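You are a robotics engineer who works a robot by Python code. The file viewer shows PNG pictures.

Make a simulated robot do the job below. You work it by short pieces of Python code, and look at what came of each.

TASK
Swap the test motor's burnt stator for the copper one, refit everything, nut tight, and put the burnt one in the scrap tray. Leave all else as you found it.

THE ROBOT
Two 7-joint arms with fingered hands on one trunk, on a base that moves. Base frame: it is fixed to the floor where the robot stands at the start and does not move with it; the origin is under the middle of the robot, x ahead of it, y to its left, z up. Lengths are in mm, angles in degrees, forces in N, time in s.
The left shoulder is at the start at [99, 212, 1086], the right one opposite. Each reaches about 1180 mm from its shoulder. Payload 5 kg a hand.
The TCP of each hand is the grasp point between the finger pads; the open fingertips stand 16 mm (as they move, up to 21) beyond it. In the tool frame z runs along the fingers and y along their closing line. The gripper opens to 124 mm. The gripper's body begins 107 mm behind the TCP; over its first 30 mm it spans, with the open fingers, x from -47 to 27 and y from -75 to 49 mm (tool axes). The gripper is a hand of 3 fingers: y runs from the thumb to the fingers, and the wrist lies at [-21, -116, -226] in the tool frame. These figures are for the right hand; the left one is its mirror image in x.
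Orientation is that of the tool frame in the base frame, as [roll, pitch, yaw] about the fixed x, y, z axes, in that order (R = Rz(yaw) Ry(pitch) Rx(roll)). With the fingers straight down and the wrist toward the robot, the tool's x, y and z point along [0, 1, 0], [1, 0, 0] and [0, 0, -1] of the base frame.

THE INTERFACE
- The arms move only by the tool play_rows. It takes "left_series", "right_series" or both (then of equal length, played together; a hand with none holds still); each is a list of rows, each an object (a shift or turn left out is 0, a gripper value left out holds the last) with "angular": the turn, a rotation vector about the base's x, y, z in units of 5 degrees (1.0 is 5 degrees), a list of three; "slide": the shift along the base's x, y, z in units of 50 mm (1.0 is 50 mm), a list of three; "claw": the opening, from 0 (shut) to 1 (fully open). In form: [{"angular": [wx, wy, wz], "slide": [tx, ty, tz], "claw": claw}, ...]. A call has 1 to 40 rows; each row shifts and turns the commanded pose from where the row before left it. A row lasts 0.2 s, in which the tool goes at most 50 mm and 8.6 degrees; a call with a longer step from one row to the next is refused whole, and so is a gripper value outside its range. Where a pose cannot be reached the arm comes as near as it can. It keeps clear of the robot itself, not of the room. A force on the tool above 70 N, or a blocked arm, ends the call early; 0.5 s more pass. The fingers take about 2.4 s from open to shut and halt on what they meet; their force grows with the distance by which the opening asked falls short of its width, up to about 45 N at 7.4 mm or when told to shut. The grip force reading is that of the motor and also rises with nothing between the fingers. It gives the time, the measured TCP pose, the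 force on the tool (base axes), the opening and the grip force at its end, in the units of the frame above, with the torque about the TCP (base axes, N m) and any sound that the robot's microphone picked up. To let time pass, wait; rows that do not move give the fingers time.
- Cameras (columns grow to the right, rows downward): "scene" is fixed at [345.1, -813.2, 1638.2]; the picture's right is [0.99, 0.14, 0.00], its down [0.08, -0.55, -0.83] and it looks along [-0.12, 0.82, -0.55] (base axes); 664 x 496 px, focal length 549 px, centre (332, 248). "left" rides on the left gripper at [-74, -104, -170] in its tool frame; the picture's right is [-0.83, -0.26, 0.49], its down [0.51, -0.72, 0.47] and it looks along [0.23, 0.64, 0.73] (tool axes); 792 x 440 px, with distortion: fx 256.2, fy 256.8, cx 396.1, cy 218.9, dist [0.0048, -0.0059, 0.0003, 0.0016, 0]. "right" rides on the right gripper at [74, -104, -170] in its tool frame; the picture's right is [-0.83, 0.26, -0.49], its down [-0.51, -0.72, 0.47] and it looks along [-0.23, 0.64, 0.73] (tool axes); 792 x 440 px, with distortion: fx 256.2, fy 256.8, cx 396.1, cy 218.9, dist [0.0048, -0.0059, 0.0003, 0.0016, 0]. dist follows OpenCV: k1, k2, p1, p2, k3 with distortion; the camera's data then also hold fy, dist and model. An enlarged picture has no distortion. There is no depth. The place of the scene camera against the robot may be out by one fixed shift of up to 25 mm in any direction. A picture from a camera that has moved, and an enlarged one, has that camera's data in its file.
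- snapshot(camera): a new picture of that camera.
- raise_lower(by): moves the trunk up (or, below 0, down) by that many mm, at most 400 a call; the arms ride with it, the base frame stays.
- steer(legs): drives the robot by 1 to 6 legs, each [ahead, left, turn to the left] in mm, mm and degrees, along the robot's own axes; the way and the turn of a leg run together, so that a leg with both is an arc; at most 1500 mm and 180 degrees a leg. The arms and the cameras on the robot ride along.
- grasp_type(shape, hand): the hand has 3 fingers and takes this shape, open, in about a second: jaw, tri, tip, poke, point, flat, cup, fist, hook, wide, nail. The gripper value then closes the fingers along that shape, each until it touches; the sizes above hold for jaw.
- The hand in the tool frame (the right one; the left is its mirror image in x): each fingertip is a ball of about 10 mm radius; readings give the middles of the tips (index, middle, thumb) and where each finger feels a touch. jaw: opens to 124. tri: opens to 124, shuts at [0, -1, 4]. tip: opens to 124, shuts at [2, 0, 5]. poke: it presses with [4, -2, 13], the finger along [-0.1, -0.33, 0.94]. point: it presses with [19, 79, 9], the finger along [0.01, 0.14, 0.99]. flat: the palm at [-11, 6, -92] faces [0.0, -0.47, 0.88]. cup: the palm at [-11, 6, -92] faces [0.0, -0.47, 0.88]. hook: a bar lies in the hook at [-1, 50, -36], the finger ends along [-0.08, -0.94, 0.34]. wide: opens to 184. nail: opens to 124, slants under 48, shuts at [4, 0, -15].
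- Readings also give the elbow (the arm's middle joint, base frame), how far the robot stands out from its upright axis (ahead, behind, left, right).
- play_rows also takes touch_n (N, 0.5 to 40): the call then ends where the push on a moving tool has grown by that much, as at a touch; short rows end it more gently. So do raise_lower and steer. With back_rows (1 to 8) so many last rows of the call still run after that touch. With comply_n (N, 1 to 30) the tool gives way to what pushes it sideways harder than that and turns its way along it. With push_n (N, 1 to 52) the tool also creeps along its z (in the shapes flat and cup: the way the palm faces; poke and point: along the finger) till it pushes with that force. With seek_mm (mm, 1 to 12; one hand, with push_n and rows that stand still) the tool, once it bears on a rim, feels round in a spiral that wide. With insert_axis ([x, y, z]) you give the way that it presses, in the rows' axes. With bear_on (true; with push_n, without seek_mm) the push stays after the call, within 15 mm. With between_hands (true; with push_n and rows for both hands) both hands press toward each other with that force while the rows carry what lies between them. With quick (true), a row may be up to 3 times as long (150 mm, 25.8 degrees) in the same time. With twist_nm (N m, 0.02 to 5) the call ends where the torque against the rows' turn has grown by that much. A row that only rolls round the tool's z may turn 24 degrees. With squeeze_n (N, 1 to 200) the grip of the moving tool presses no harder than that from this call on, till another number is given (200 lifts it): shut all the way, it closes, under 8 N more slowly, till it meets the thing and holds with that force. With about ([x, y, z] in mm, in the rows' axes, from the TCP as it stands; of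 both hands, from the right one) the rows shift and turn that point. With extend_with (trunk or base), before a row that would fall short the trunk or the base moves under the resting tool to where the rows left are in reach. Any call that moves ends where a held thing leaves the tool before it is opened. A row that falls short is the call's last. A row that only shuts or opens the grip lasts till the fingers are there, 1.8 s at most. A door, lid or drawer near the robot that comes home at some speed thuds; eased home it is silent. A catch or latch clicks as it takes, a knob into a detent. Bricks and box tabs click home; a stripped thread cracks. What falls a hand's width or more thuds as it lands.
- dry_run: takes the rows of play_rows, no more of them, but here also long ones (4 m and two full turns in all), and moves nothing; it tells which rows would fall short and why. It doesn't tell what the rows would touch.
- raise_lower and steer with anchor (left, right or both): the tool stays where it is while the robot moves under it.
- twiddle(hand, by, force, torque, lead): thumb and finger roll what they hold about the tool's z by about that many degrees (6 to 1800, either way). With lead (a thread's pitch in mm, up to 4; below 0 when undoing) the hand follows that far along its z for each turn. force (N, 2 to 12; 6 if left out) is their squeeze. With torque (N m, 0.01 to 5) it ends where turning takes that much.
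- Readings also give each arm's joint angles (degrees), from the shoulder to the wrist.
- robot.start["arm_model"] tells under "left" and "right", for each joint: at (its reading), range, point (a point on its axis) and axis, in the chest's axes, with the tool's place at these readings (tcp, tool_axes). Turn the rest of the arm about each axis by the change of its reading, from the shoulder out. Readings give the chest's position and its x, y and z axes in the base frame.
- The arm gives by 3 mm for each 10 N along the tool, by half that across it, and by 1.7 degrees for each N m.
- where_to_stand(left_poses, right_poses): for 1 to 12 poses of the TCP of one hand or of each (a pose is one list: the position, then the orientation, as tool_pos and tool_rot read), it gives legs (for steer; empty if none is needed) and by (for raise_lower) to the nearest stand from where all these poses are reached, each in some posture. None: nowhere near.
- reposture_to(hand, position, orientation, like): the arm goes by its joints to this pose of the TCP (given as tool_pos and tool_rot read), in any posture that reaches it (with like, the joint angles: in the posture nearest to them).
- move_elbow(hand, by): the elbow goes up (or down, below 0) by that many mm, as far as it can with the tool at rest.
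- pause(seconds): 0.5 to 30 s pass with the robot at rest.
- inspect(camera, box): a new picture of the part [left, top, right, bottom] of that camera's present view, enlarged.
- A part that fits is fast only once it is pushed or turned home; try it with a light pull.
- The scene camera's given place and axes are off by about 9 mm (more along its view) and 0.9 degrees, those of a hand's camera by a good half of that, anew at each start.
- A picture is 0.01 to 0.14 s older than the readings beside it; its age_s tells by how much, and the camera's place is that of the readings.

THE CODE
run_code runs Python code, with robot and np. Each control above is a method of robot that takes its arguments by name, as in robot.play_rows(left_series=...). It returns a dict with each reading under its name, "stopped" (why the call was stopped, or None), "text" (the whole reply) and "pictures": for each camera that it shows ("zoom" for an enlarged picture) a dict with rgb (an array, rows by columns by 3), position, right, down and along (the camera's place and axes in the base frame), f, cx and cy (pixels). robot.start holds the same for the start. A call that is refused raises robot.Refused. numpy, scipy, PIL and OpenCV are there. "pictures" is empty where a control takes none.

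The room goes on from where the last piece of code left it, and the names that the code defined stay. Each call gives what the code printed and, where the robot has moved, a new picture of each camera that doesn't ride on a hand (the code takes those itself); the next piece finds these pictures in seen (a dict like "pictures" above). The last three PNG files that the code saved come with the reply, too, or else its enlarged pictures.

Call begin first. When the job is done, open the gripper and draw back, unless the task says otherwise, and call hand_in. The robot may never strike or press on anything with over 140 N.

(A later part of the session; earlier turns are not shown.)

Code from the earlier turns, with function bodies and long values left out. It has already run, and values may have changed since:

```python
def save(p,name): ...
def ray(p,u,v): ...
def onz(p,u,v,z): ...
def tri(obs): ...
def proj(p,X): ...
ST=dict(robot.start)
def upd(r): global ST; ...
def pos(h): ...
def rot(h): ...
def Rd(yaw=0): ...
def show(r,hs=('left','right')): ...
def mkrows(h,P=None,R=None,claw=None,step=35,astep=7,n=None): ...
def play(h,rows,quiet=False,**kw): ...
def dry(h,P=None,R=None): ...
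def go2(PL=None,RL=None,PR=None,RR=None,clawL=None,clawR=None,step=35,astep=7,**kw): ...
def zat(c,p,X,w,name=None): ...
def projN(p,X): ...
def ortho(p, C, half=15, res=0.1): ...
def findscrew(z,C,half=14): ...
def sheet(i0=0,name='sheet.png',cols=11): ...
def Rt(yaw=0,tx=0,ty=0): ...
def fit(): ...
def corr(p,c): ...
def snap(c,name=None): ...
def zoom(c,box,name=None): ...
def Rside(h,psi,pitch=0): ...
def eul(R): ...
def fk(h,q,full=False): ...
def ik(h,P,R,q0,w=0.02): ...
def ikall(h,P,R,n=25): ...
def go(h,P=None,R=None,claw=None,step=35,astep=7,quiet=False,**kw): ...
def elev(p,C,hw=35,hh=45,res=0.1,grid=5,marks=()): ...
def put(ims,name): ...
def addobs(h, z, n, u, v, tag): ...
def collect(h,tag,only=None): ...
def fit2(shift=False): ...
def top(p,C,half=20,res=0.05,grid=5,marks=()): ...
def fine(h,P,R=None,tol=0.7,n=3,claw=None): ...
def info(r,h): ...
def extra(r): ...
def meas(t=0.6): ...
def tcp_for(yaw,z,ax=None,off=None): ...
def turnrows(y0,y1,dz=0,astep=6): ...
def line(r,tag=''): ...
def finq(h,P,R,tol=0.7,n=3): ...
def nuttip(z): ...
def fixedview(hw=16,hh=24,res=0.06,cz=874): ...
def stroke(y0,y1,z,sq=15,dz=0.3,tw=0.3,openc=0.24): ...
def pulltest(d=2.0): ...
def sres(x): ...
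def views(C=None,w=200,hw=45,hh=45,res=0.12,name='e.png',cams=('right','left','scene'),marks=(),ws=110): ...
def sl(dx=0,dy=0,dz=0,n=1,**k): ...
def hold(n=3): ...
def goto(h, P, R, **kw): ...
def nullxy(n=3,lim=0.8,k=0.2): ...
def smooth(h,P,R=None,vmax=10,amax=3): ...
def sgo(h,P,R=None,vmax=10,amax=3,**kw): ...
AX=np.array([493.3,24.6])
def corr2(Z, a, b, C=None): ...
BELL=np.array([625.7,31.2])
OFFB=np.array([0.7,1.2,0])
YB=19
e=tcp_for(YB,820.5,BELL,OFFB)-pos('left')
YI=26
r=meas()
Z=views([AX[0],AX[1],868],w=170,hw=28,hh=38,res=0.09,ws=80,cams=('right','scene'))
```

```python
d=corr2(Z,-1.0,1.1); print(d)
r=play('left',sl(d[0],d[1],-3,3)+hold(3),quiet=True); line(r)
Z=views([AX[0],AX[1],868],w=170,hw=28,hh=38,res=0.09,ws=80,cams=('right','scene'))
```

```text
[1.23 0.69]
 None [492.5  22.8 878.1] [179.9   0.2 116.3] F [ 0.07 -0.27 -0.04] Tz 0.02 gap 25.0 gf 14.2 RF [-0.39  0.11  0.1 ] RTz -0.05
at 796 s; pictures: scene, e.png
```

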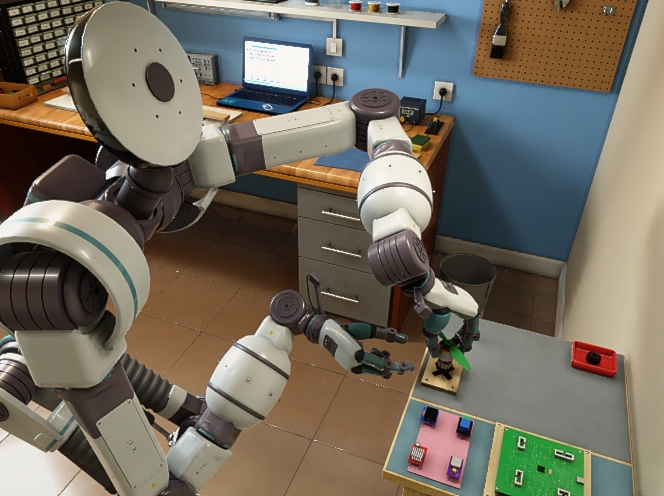

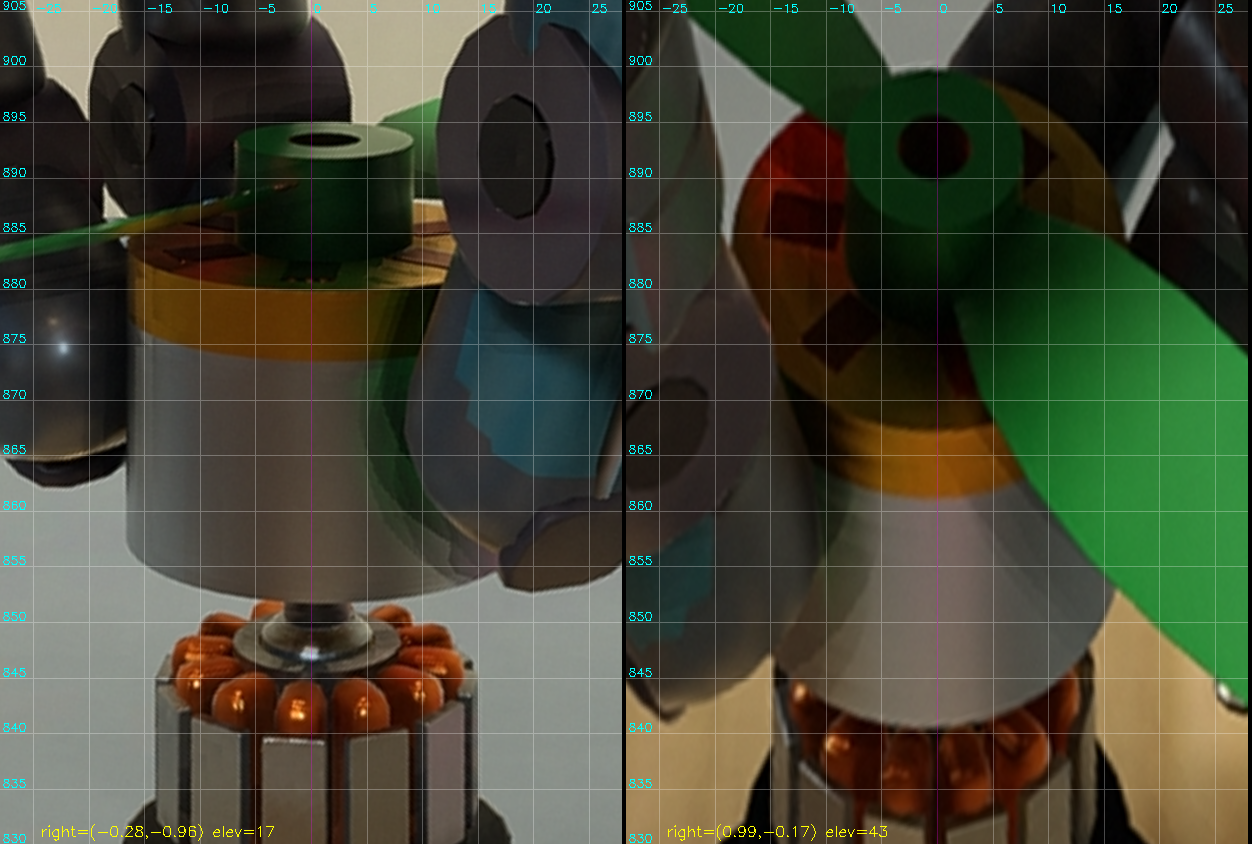

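```python
d=corr2(Z,-0.55,0.3); print(d)
r=play('left',sl(d[0],d[1],-1,1)+hold(2),quiet=True)
for i in range(5):
    r=play('left',sl(0,0,-3,4),touch_n=2.5,quiet=True); st=r['stopped']
    r=play('left',hold(4),quiet=True); line(r,'touch' if st else '')
    nullxy(2,1.0,k=0.15)
    if st: break
Z=views([AX[0],AX[1],858],w=170,hw=28,hh=38,res=0.09,ws=80,cams=('right','scene'))
```

```text
[0.38 0.46]
 None [492.7  23.5 873.3] [179.9   0.2 116.3] F [-0.12  0.24 -0.6 ] Tz 0.01 gap 26.0 gf 15.3 RF [-0.03  0.07  0.08] RTz -0.01
 None [492.4  24.3 869.8] [179.9   0.2 116.3] F [ 0.08  0.01 -0.15] Tz 0.01 gap 26.4 gf 15.0 RF [-0.12  0.21 -0.06] RTz 0.01
 None [491.8  25.  866.8] [179.9   0.2 116.3] F [ 0.28 -0.52 -0.62] Tz -0.01 gap 27.0 gf 11.0 RF [-0.5   0.13 -0.18] RTz -0.03
 None [492.1  23.8 863.5] [179.9   0.2 116.3] F [ 0.13 -0.19 -0.23] Tz 0.01 gap 27.0 gf 10.6 RF [ 0.23  0.45 -0.01] RTz 0.02
touch None [492.9  23.7 862.8] [179.9   0.2 116.4] F [ 0.64 -0.54  0.92] Tz 0.01 gap 25.9 gf 12.8 RF [-0.19 -0.25 -0.13] RTz 0.0
at 807 s; pictures: scene, e.png
```

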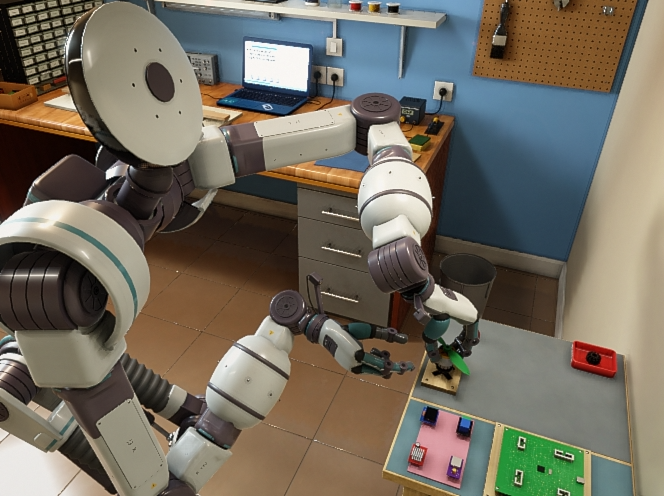

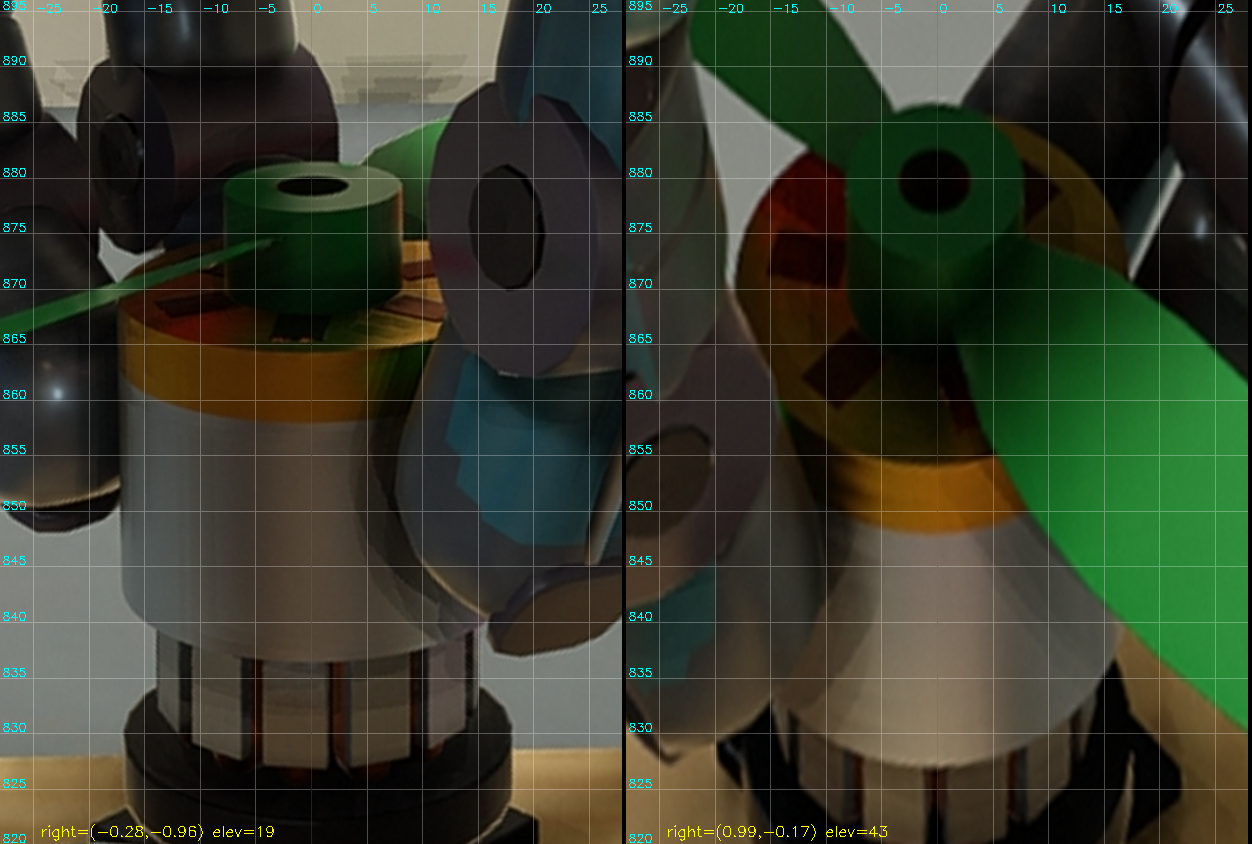

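```python
d=corr2(Z,0.5,0.2); print(d)
r=play('left',sl(d[0],d[1],0.5,1)+hold(4),quiet=True); line(r)
for i in range(8):
    r=play('left',sl(0,0,-3,4),touch_n=3,quiet=True); st=r['stopped']
    r=play('left',hold(4),quiet=True); line(r,'touch' if st else '')
    nullxy(2,1.0,k=0.15)
    if st or ST['left_mean force'][2]>2: break
Z=views([AX[0],AX[1],852],w=170,hw=28,hh=38,res=0.09,ws=80,cams=('right','scene'))
```

```text
[ 0.11 -0.55]
 None [492.9  23.7 862.8] [179.9   0.2 116.4] F [ 0.36 -0.2   1.  ] Tz 0.02 gap 26.3 gf 12.6 RF [ 0.08 -0.13 -0.37] RTz 0.02
touch None [492.6  23.8 863. ] [179.8   0.2 116.4] F [0.29 0.59 1.45] Tz 0.02 gap 25.0 gf 15.1 RF [0.04 0.03 0.1 ] RTz -0.01
at 811 s; pictures: scene, e.png
```

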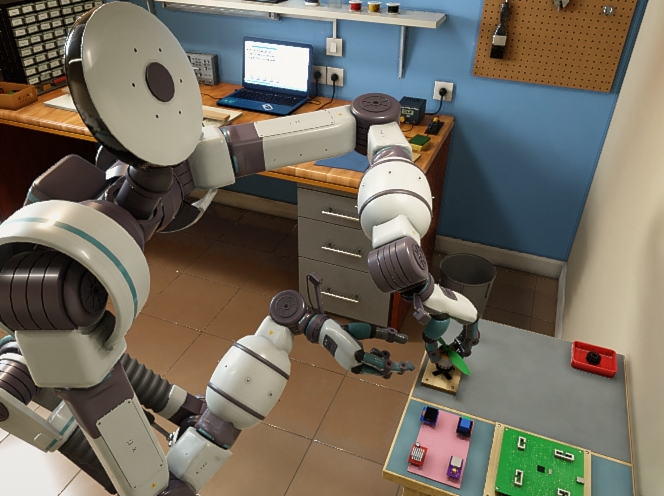

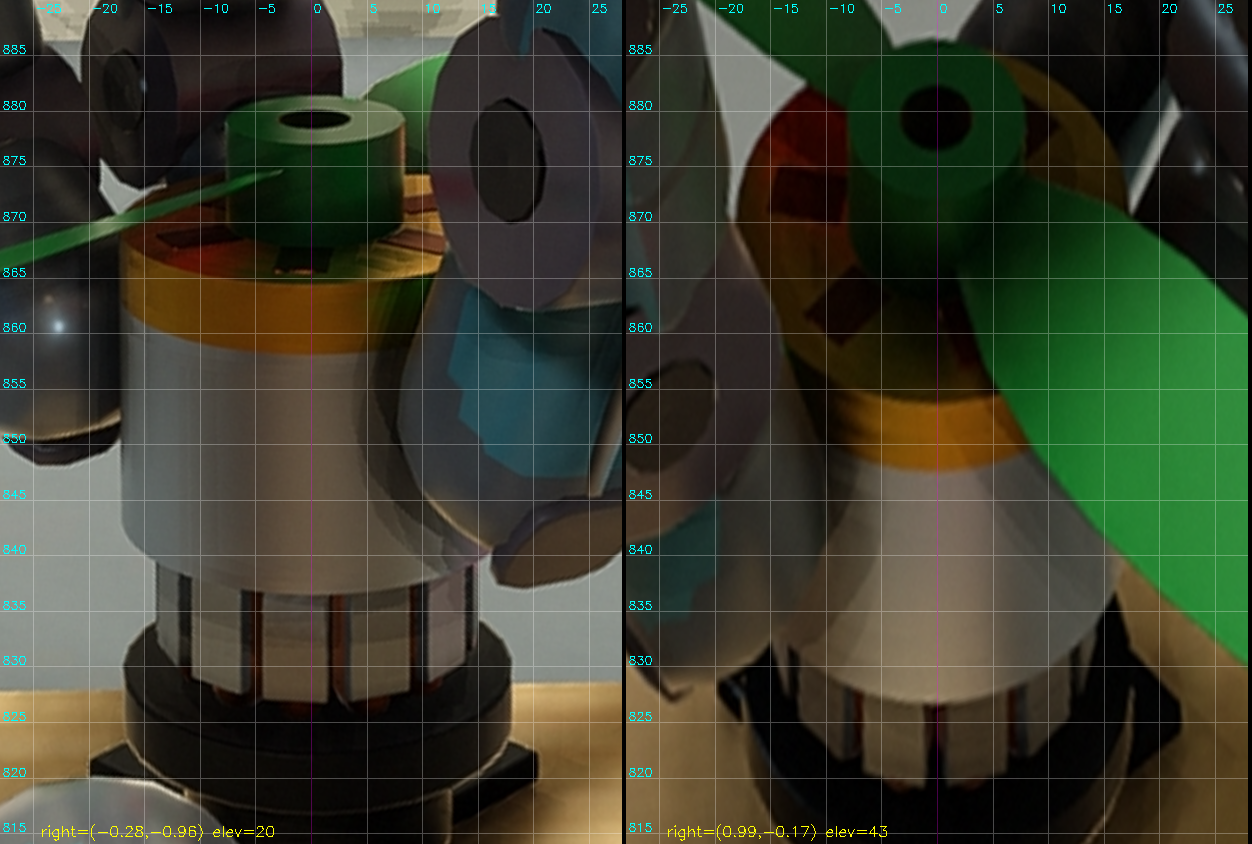

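```python
def circle(rad,n=10,turns=1):
    pts=[(0,0)]+[(rad*np.cos(a),rad*np.sin(a)) for a in np.linspace(0,2*np.pi*turns,int(n*turns)+1)]+[(0,0)]
    return [{'slide':[float(b[0]-a[0])/50,float(b[1]-a[1])/50,0.]} for a,b in zip(pts[:-1],pts[1:])]
r=play('left',circle(0.8,10)+hold(3),push_n=2.5,quiet=True); line(r); extra(r)
Z=views([AX[0],AX[1],852],w=170,hw=28,hh=38,res=0.09,ws=80,cams=('right','scene'))
```

```text
None [493.5  24.3 854. ] [179.9   0.2 116.3] F [0.05 0.36 0.07] Tz 0.03 gap 24.4 gf 15.3 RF [-0.13 -0.18 -0.42] RTz 0.01
   > left joints allow a turn about the tool's z of: [270.0, -70.0]
   > stops so far: 1
at 814 s; pictures: scene, e.png
```

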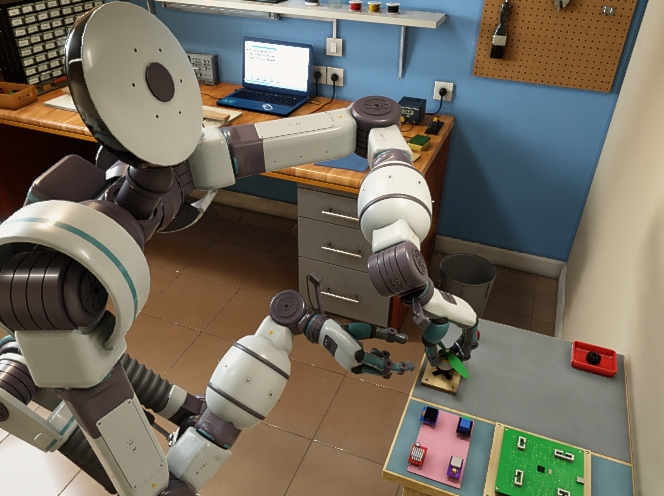

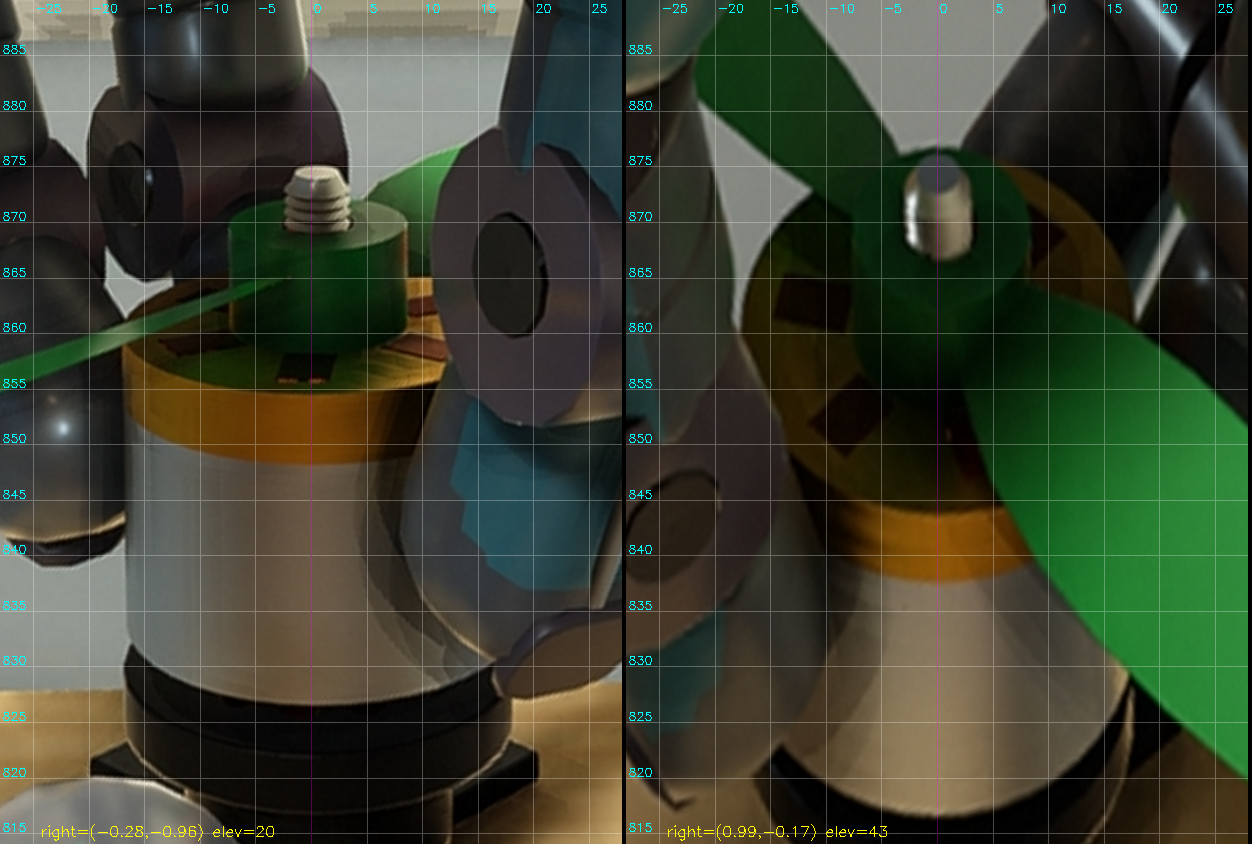

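```python
OFF=np.array([0.6,0.9,0])
for a,b in ((26,12),(12,-2),(-2,-15)):
    r=play('left',turnrows(a,b,0,astep=2.5)+hold(4),quiet=True); line(r); nullxy(2,1.0,k=0.15)
for i in range(4):
    r=play('left',sl(0,0,-2.5,4),touch_n=3,quiet=True); st=r['stopped']
    r=play('left',hold(4),quiet=True); line(r,'touch' if st else '')
    nullxy(2,1.0,k=0.15)
    if st or ST['left_mean force'][2]>2: break
r=play('left',hold(6),push_n=4,quiet=True); line(r); extra(r)
Z=views([AX[0],AX[1],852],w=170,hw=28,hh=38,res=0.09,ws=80,cams=('right','scene'))
```

```text
None [492.2  23.4 851.9] [179.8   0.  102.3] F [1.02 1.31 0.02] Tz -0.02 gap 23.9 gf 15.3 RF [-0.07  0.23 -0.24] RTz 0.01
null None [492.2  23.5 851.9] [179.8   0.  102.4] F [ 0.69  1.34 -0.3 ] Tz 0.04 gap 23.9 gf 15.0 RF [-0.22  0.11  0.12] RTz -0.01
null None [492.2  23.4 851.9] [179.7   0.  102.4] F [ 0.31  1.49 -0.1 ] Tz -0.01 gap 23.9 gf 15.3 RF [-0.18 -0.14  0.17] RTz -0.03
 None [492.4  23.7 852.1] [179.7  -0.1  88.4] F [-0.05  0.39 -0.25] Tz 0.01 gap 23.8 gf 15.1 RF [-0.33 -0.01  0.17] RTz -0.01
 None [493.6  24.2 853.5] [179.5  -0.1  75.6] F [ 0.    0.16 -0.57] Tz 0.01 gap 23.9 gf 15.3 RF [0.05 0.04 0.27] RTz 0.01
 None [493.2  23.7 851.2] [179.5  -0.1  75.6] F [ 0.03 -0.17 -0.2 ] Tz 0.01 gap 23.9 gf 15.1 RF [0.11 0.4  0.2 ] RTz 0.01
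 None [493.4  23.8 850.3] [179.4  -0.1  75.6] F [0.08 0.32 2.29] Tz -0.02 gap 24.2 gf 14.5 RF [ 0.09 -0.05  0.06] RTz 0.01
 None [493.3  24.  849.8] [179.4  -0.1  75.5] F [0.31 0.66 3.37] Tz -0.01 gap 25.3 gf 15.3 RF [ 0.13 -0.01 -0.03] RTz -0.01
   > left joints allow a turn about the tool's z of: [230.0, -110.0]
   > stops so far: 1
at 828 s; pictures: scene, e.png
```

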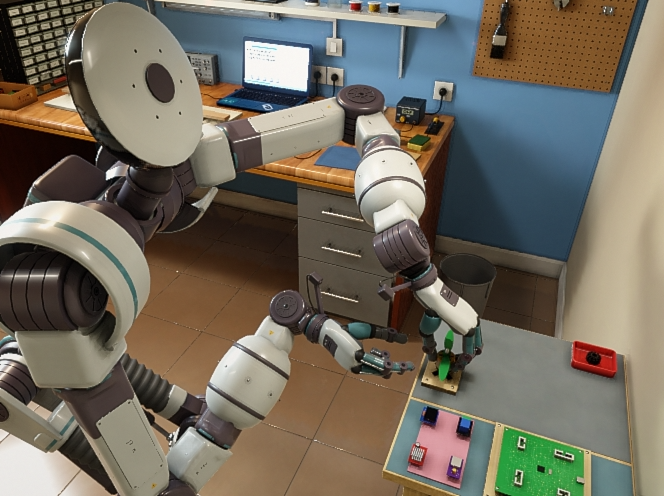

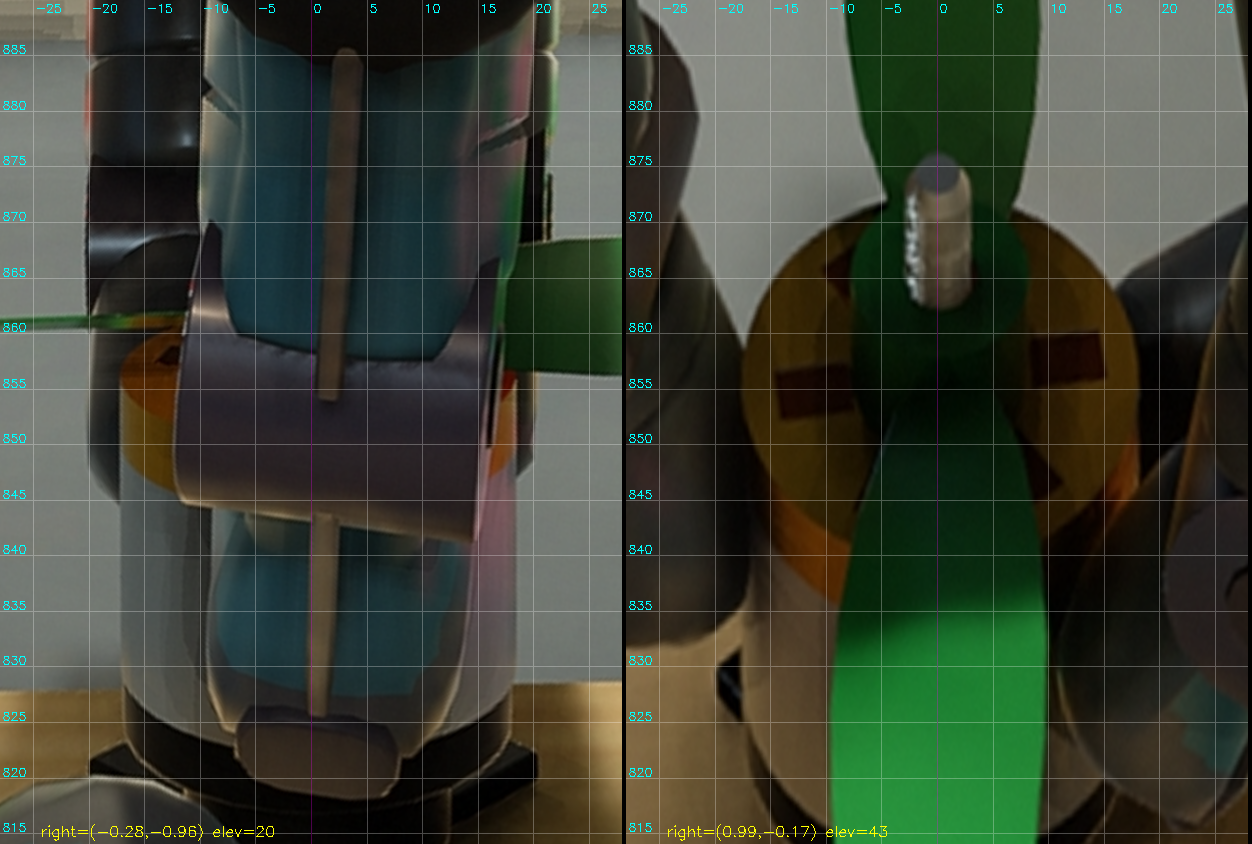

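```python
r=play('left',sl(0,0,1.0,1)+[{'claw':0.24},{'claw':0.28},{'claw':0.33},{'claw':0.38},{'claw':0.43},{},{}],quiet=True); line(r)
r=play('left',sl(0,0,65,10),quiet=True); line(r)
if r['stopped']: go('left',[pos('left')[0],pos('left')[1],915],step=8)
r=sgo('left',[545,130,915],Rd(0),vmax=15)
r=upd(robot.grasp_type(shape='tip',hand='left')); play('left',[{'claw':0.28}]+hold(3),quiet=True)
Z=views([AX[0],AX[1],852],w=150,hw=30,hh=35,res=0.11,name='e0.png')
r=sgo('left',[585,190,880],Rd(0),vmax=15); r=meas()
Z=views([571,148.3,812],w=110,hw=20,hh=22,res=0.08,ws=80)
```

```text
None [492.9  24.5 849.1] [179.5  -0.1  75.6] F [-0.02 -0.07  0.15] Tz 0.02 gap 50.7 gf 0.0 RF [0.1  0.09 0.09] RTz -0.02
 None [492.3  23.1 912.7] [179.4  -0.1  75.6] F [-0.3  0.  -0.2] Tz 0.0 gap 50.7 gf 0.0 RF [0.4 0.3 0. ] RTz -0.02
at 842 s; pictures: scene, e0.png, e.png
```

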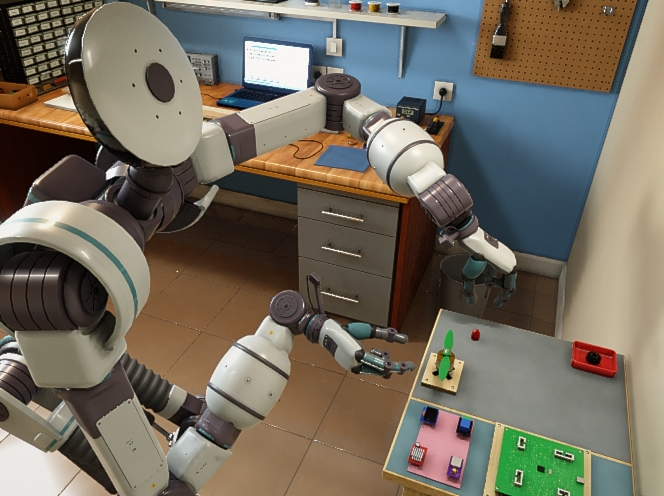

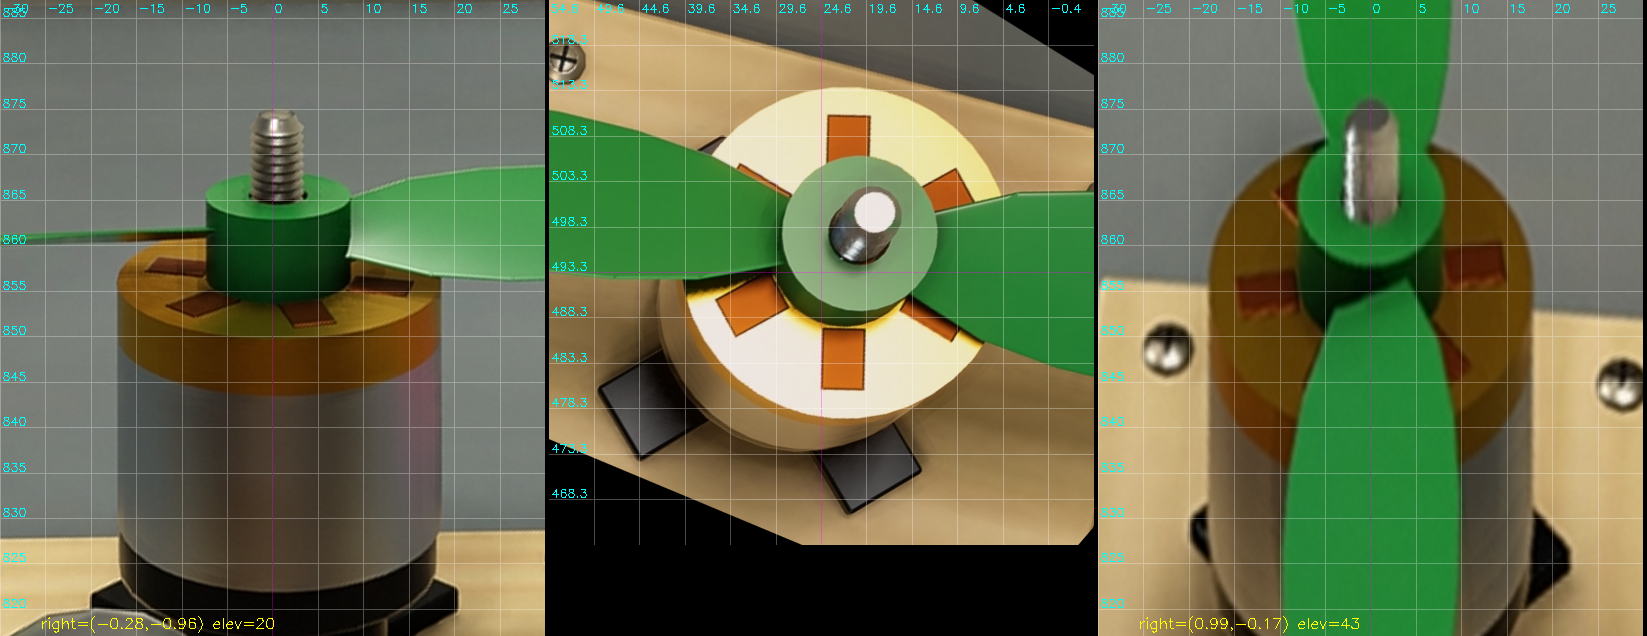

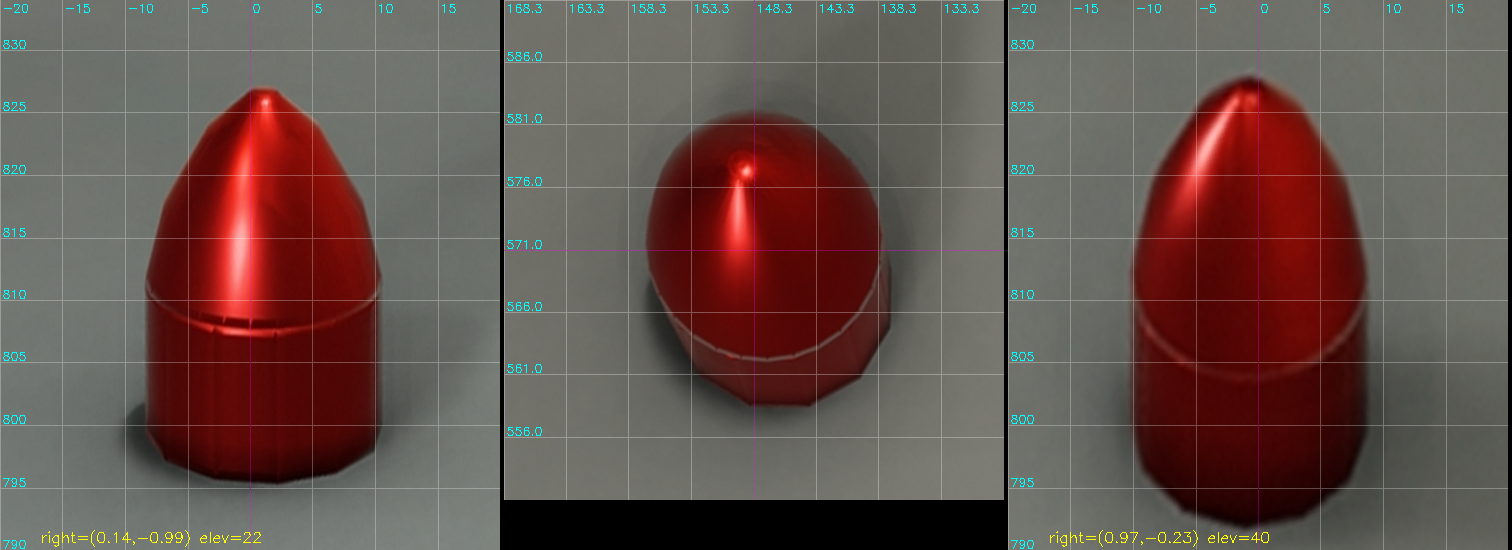

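```python
NUT=np.array([570.8,147.6]); OFF=np.array([-1.1,-0.2,0]); YN=0
r=sgo('left',tcp_for(YN,855,NUT),Rd(YN),vmax=12)
r=goto('left',tcp_for(YN,845,NUT),Rd(YN),step=5,claw=0.24); line(r); print(tcp_for(YN,845,NUT))
r=play('left',sl(0,0,-21,7)+sl(0,0,-12,12),touch_n=2.5,quiet=True); line(r); info(r,'left')
r=play('left',hold(5),push_n=3,quiet=True); line(r); info(r,'left')
Z=views([NUT[0],NUT[1],812],w=130,hw=30,hh=25,res=0.11,ws=80)
```

```text
None [571.9 149.2 846. ] [179.9   0.4  90. ] F [ 0.22 -0.07  0.14] Tz 0.01 gap 26.9 gf 0.0 RF [-0.27 -0.16 -0.13] RTz 0.0
[571.  148.7 845. ]
 stopped in row 16 (left hand): the force on the tool changed by as much as was asked; the commanded pose now lies on the row's line, as far along as the tool got [571.  146.8 816.3] [179.9   0.4  90. ] F [-0.6  0.   0.1] Tz 0.01 gap 26.9 gf 0.1 RF [-0.5  0.1 -0.1] RTz 0.01
left tips [[-1.1, 23.7, 5.8], [12.8, -3.4, -57.4], [-0.4, -25.9, 4.9]] touch None meanF None sound []
 None [571.2 146.8 815.9] [179.8   0.4  90. ] F [0.04 0.31 2.6 ] Tz 0.0 gap 29.0 gf 0.0 RF [-0.1   0.12  0.06] RTz 0.01
left tips [[-0.9, 25.0, 5.2], [12.8, -3.4, -57.4], [-0.4, -25.9, 4.9]] touch [[-5.1, 27.3, 17.6], None, None] meanF [0.04, 0.31, 2.6] sound []
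at 851 s; pictures: scene, e.png
```

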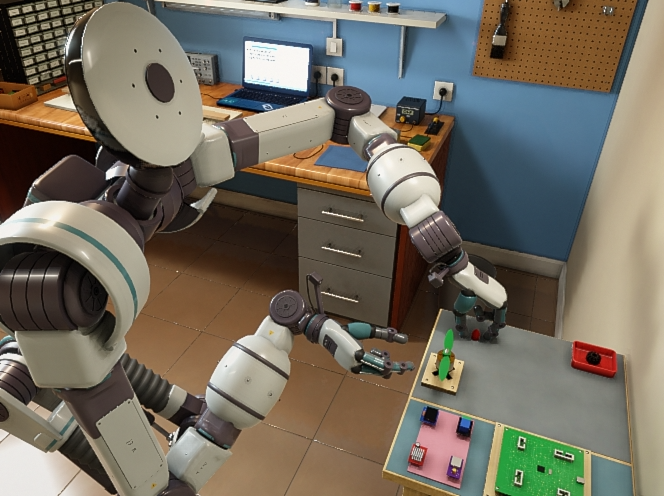

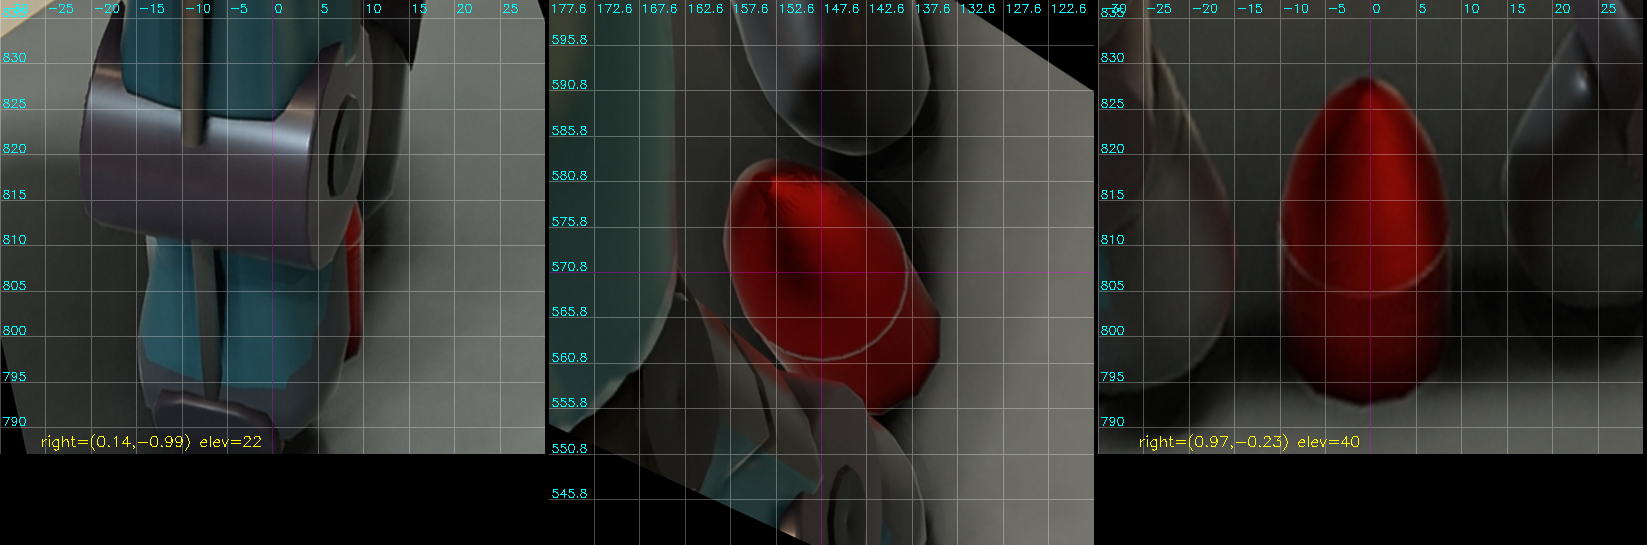

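```python
r=play('left',sl(0,0,1.5)+sl(0,2.0,0,2)+sl(0,0,-0.8)+hold(3),quiet=True); line(r)
r=play('left',[{'claw':0.0}]+hold(4),squeeze_n=5,push_n=2,quiet=True); line(r); info(r,'left')
r=play('left',[{'claw':0.0}]+hold(4),squeeze_n=10,quiet=True); line(r); info(r,'left')
r=play('left',sl(0,0,16,6)+hold(4),quiet=True); line(r); info(r,'left')
Z=views([NUT[0],NUT[1],827],w=130,hw=30,hh=25,res=0.11,ws=80)
```

```text
None [571.  150.6 816.1] [179.9   0.4  90. ] F [ 0.51 -0.5   1.1 ] Tz -0.01 gap 31.0 gf 0.0 RF [0.2  0.4  0.24] RTz 0.04
 None [571.2 150.5 816.6] [179.8   0.4  90. ] F [0.46 0.12 2.06] Tz -0.01 gap 12.8 gf 4.8 RF [ 0.02  0.03 -0.01] RTz -0.03
left tips [[-1.6, 17.4, 4.7], [12.9, -4.0, -68.1], [0.2, -17.0, 3.6]] touch [[-2.9, 13.4, 9.0], None, [-0.3, -8.6, 5.5]] meanF [0.46, 0.12, 2.06] sound []
 None [571.1 150.6 816.5] [179.8   0.4  90. ] F [ 0.68 -0.12  2.37] Tz -0.01 gap 12.0 gf 9.8 RF [-0.08 -0.14 -0.04] RTz 0.02
left tips [[-1.6, 16.0, 5.0], [12.0, -2.7, -69.4], [0.2, -17.0, 3.6]] touch [[-3.0, 11.5, 7.1], None, [0.2, -8.9, 4.9]] meanF [0.68, -0.12, 2.37] sound []
 None [569.3 150.2 832.3] [179.9   0.4  90. ] F [ 0.13 -0.06 -0.3 ] Tz -0.01 gap 12.1 gf 9.7 RF [ 0.27 -0.09  0.03] RTz 0.02
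left tips [[-3.3, 16.0, 5.2], [11.6, -2.7, -71.7], [-1.3, -15.3, 3.0]] touch [[-2.1, 9.4, 5.6], None, [-0.2, -8.3, 5.2]] meanF [0.13, -0.06, -0.3] sound []
at 857 s; pictures: scene, e.png
```

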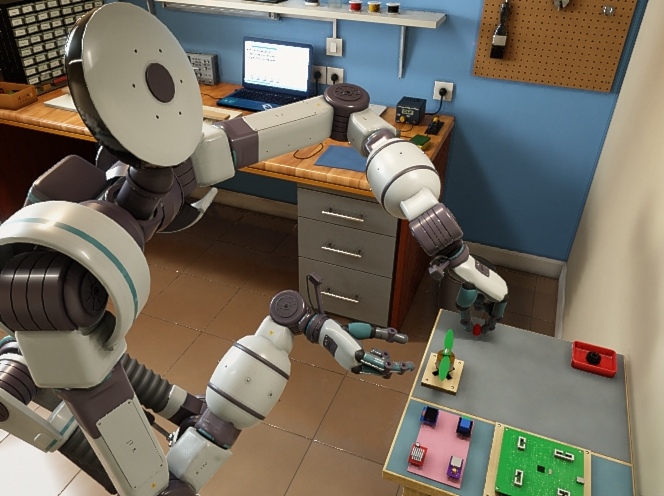

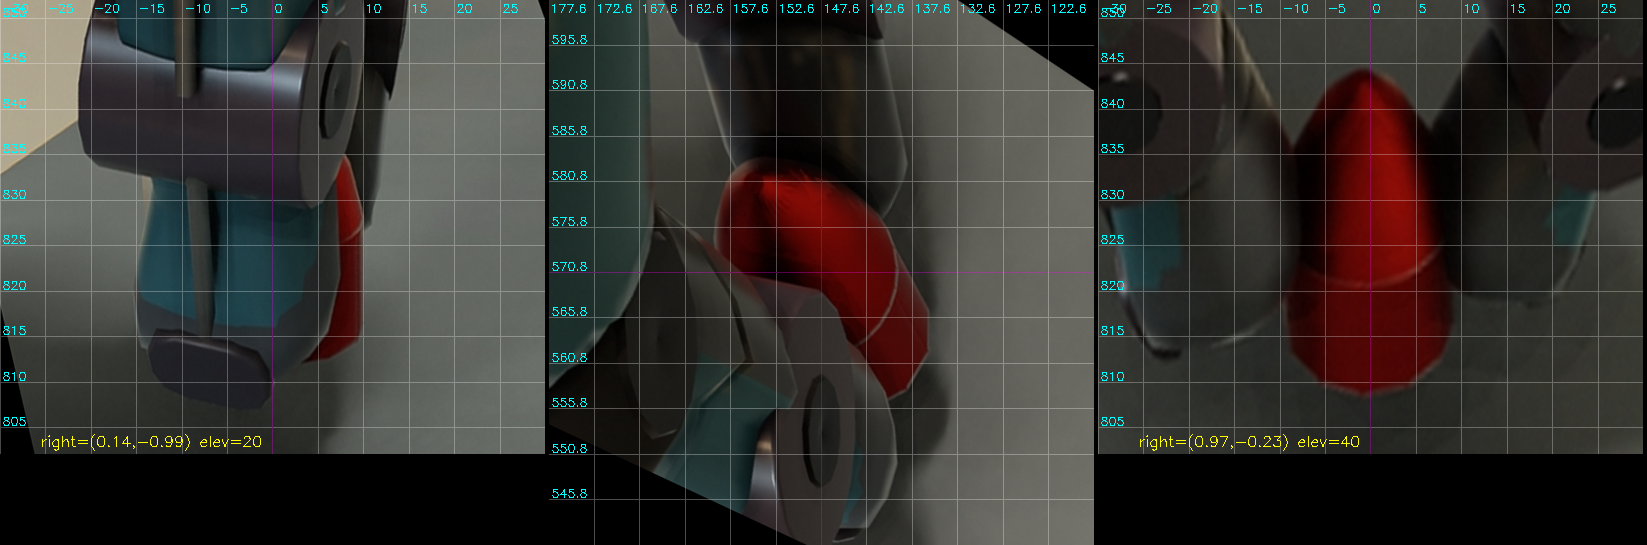

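```python
OFF=np.array([-1.8,0.5,0]); YI=32
r=sgo('left',[569,150,915],vmax=12)
r=sgo('left',tcp_for(YI,915),Rd(YI),vmax=12)
r=goto('left',tcp_for(YI,897),Rd(YI),step=4); line(r); print(tcp_for(YI,897)); info(r,'left')
Z=views([AX[0],AX[1],886],w=130,hw=20,hh=28,res=0.07,ws=70,cams=('right','scene'))
```

```text
None [492.9  26.  896.6] [180.   -0.1 121.8] F [-0.13  0.03 -0.08] Tz 0.01 gap 12.1 gf 10.1 RF [ 0.16  0.09 -0.28] RTz -0.02
[491.92  25.86 897.  ]
left tips [[-3.3, 16.0, 5.2], [11.6, -2.7, -71.7], [-1.3, -15.3, 3.0]] touch [[-1.9, 10.3, 5.8], None, [-0.4, -7.6, 5.4]] meanF [-0.13, 0.03, -0.08] sound []
at 866 s; pictures: scene, e.png
```

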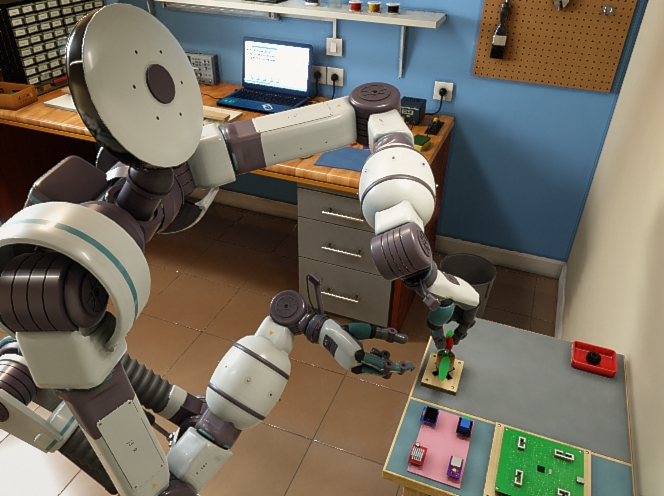

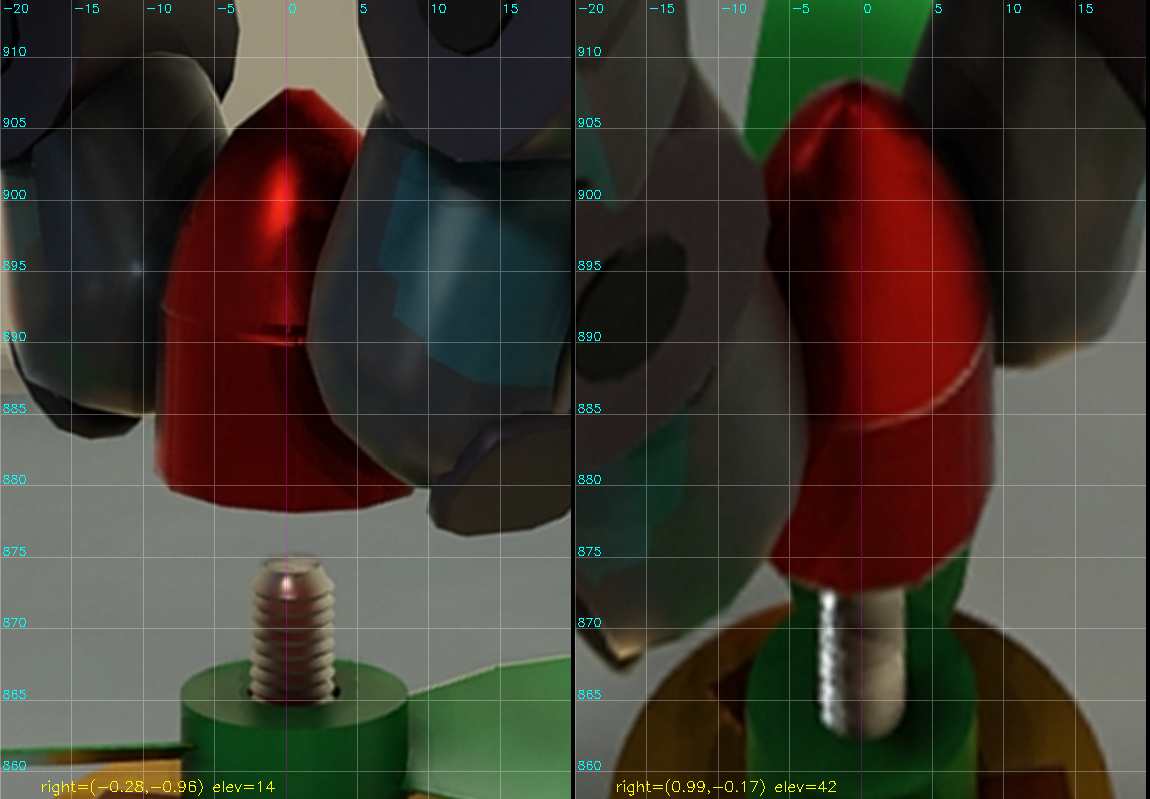

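```python
ab=Rd(YI).apply(OFF)+[0,0,-16.8]
w=np.array([-0.96,0.28,0])*2.3
r=play('left',[{'angular':list(map(float,w/2/5))}]*2+sl(-0.14,-0.48,-2,2)+hold(3),about=list(map(float,ab)),quiet=True); line(r)
Z=views([AX[0],AX[1],886],w=130,hw=20,hh=28,res=0.07,ws=70,cams=('right','scene'))
```

```text
None [493.4  27.  895. ] [-178.1    1.4  122.2] F [ 0.06 -0.08 -0.31] Tz 0.0 gap 12.1 gf 10.1 RF [-0.27 -0.05  0.05] RTz 0.0
at 868 s; pictures: scene, e.png
```

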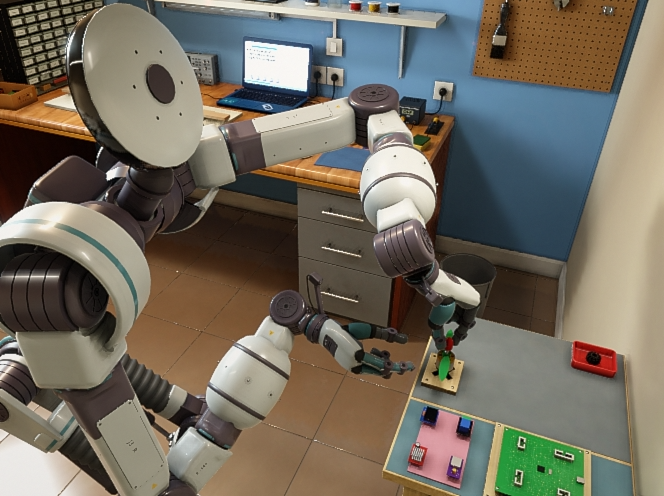

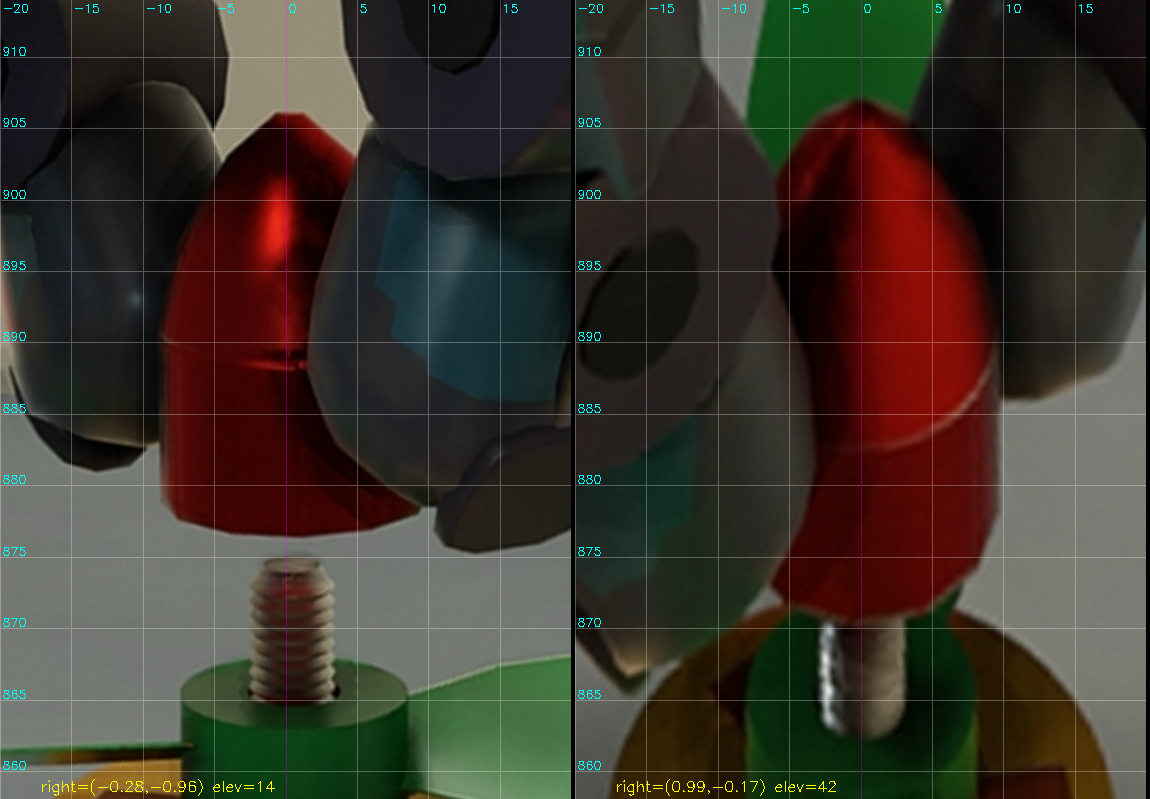

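```python
r=play('left',sl(-0.25,0,0)+sl(0,0,-13,16),touch_n=2.0,quiet=True); line(r)
r=play('left',hold(4),quiet=True); line(r); info(r,'left'); extra(r)
Z=views([AX[0],AX[1],880],w=130,hw=20,hh=25,res=0.07,ws=70,cams=('right','scene'))
```

```text
stopped in row 14 (left hand): the force on the tool changed by as much as was asked; the commanded pose now lies on the row's line, as far along as the tool got [491.8  27.2 885.4] [-178.1    1.4  122.2] F [ 0.8  1.  -0.9] Tz -0.01 gap 12.2 gf 9.3 RF [-0.1 -0.1 -0.1] RTz 0.0
 None [491.8  27.2 885.4] [-178.1    1.4  122.2] F [ 0.63 -0.07  0.12] Tz 0.01 gap 12.2 gf 9.8 RF [-0.17  0.12 -0.03] RTz 0.02
left tips [[-3.3, 16.0, 5.2], [11.6, -2.7, -71.7], [-1.3, -15.3, 3.0]] touch [[-2.2, 11.0, 5.0], None, [-1.1, -8.6, 5.1]] meanF [0.63, -0.07, 0.12] sound []
   > left joints allow a turn about the tool's z of: [270.0, -60.0]
   > stops so far: 1
at 872 s; pictures: scene, e.png
```

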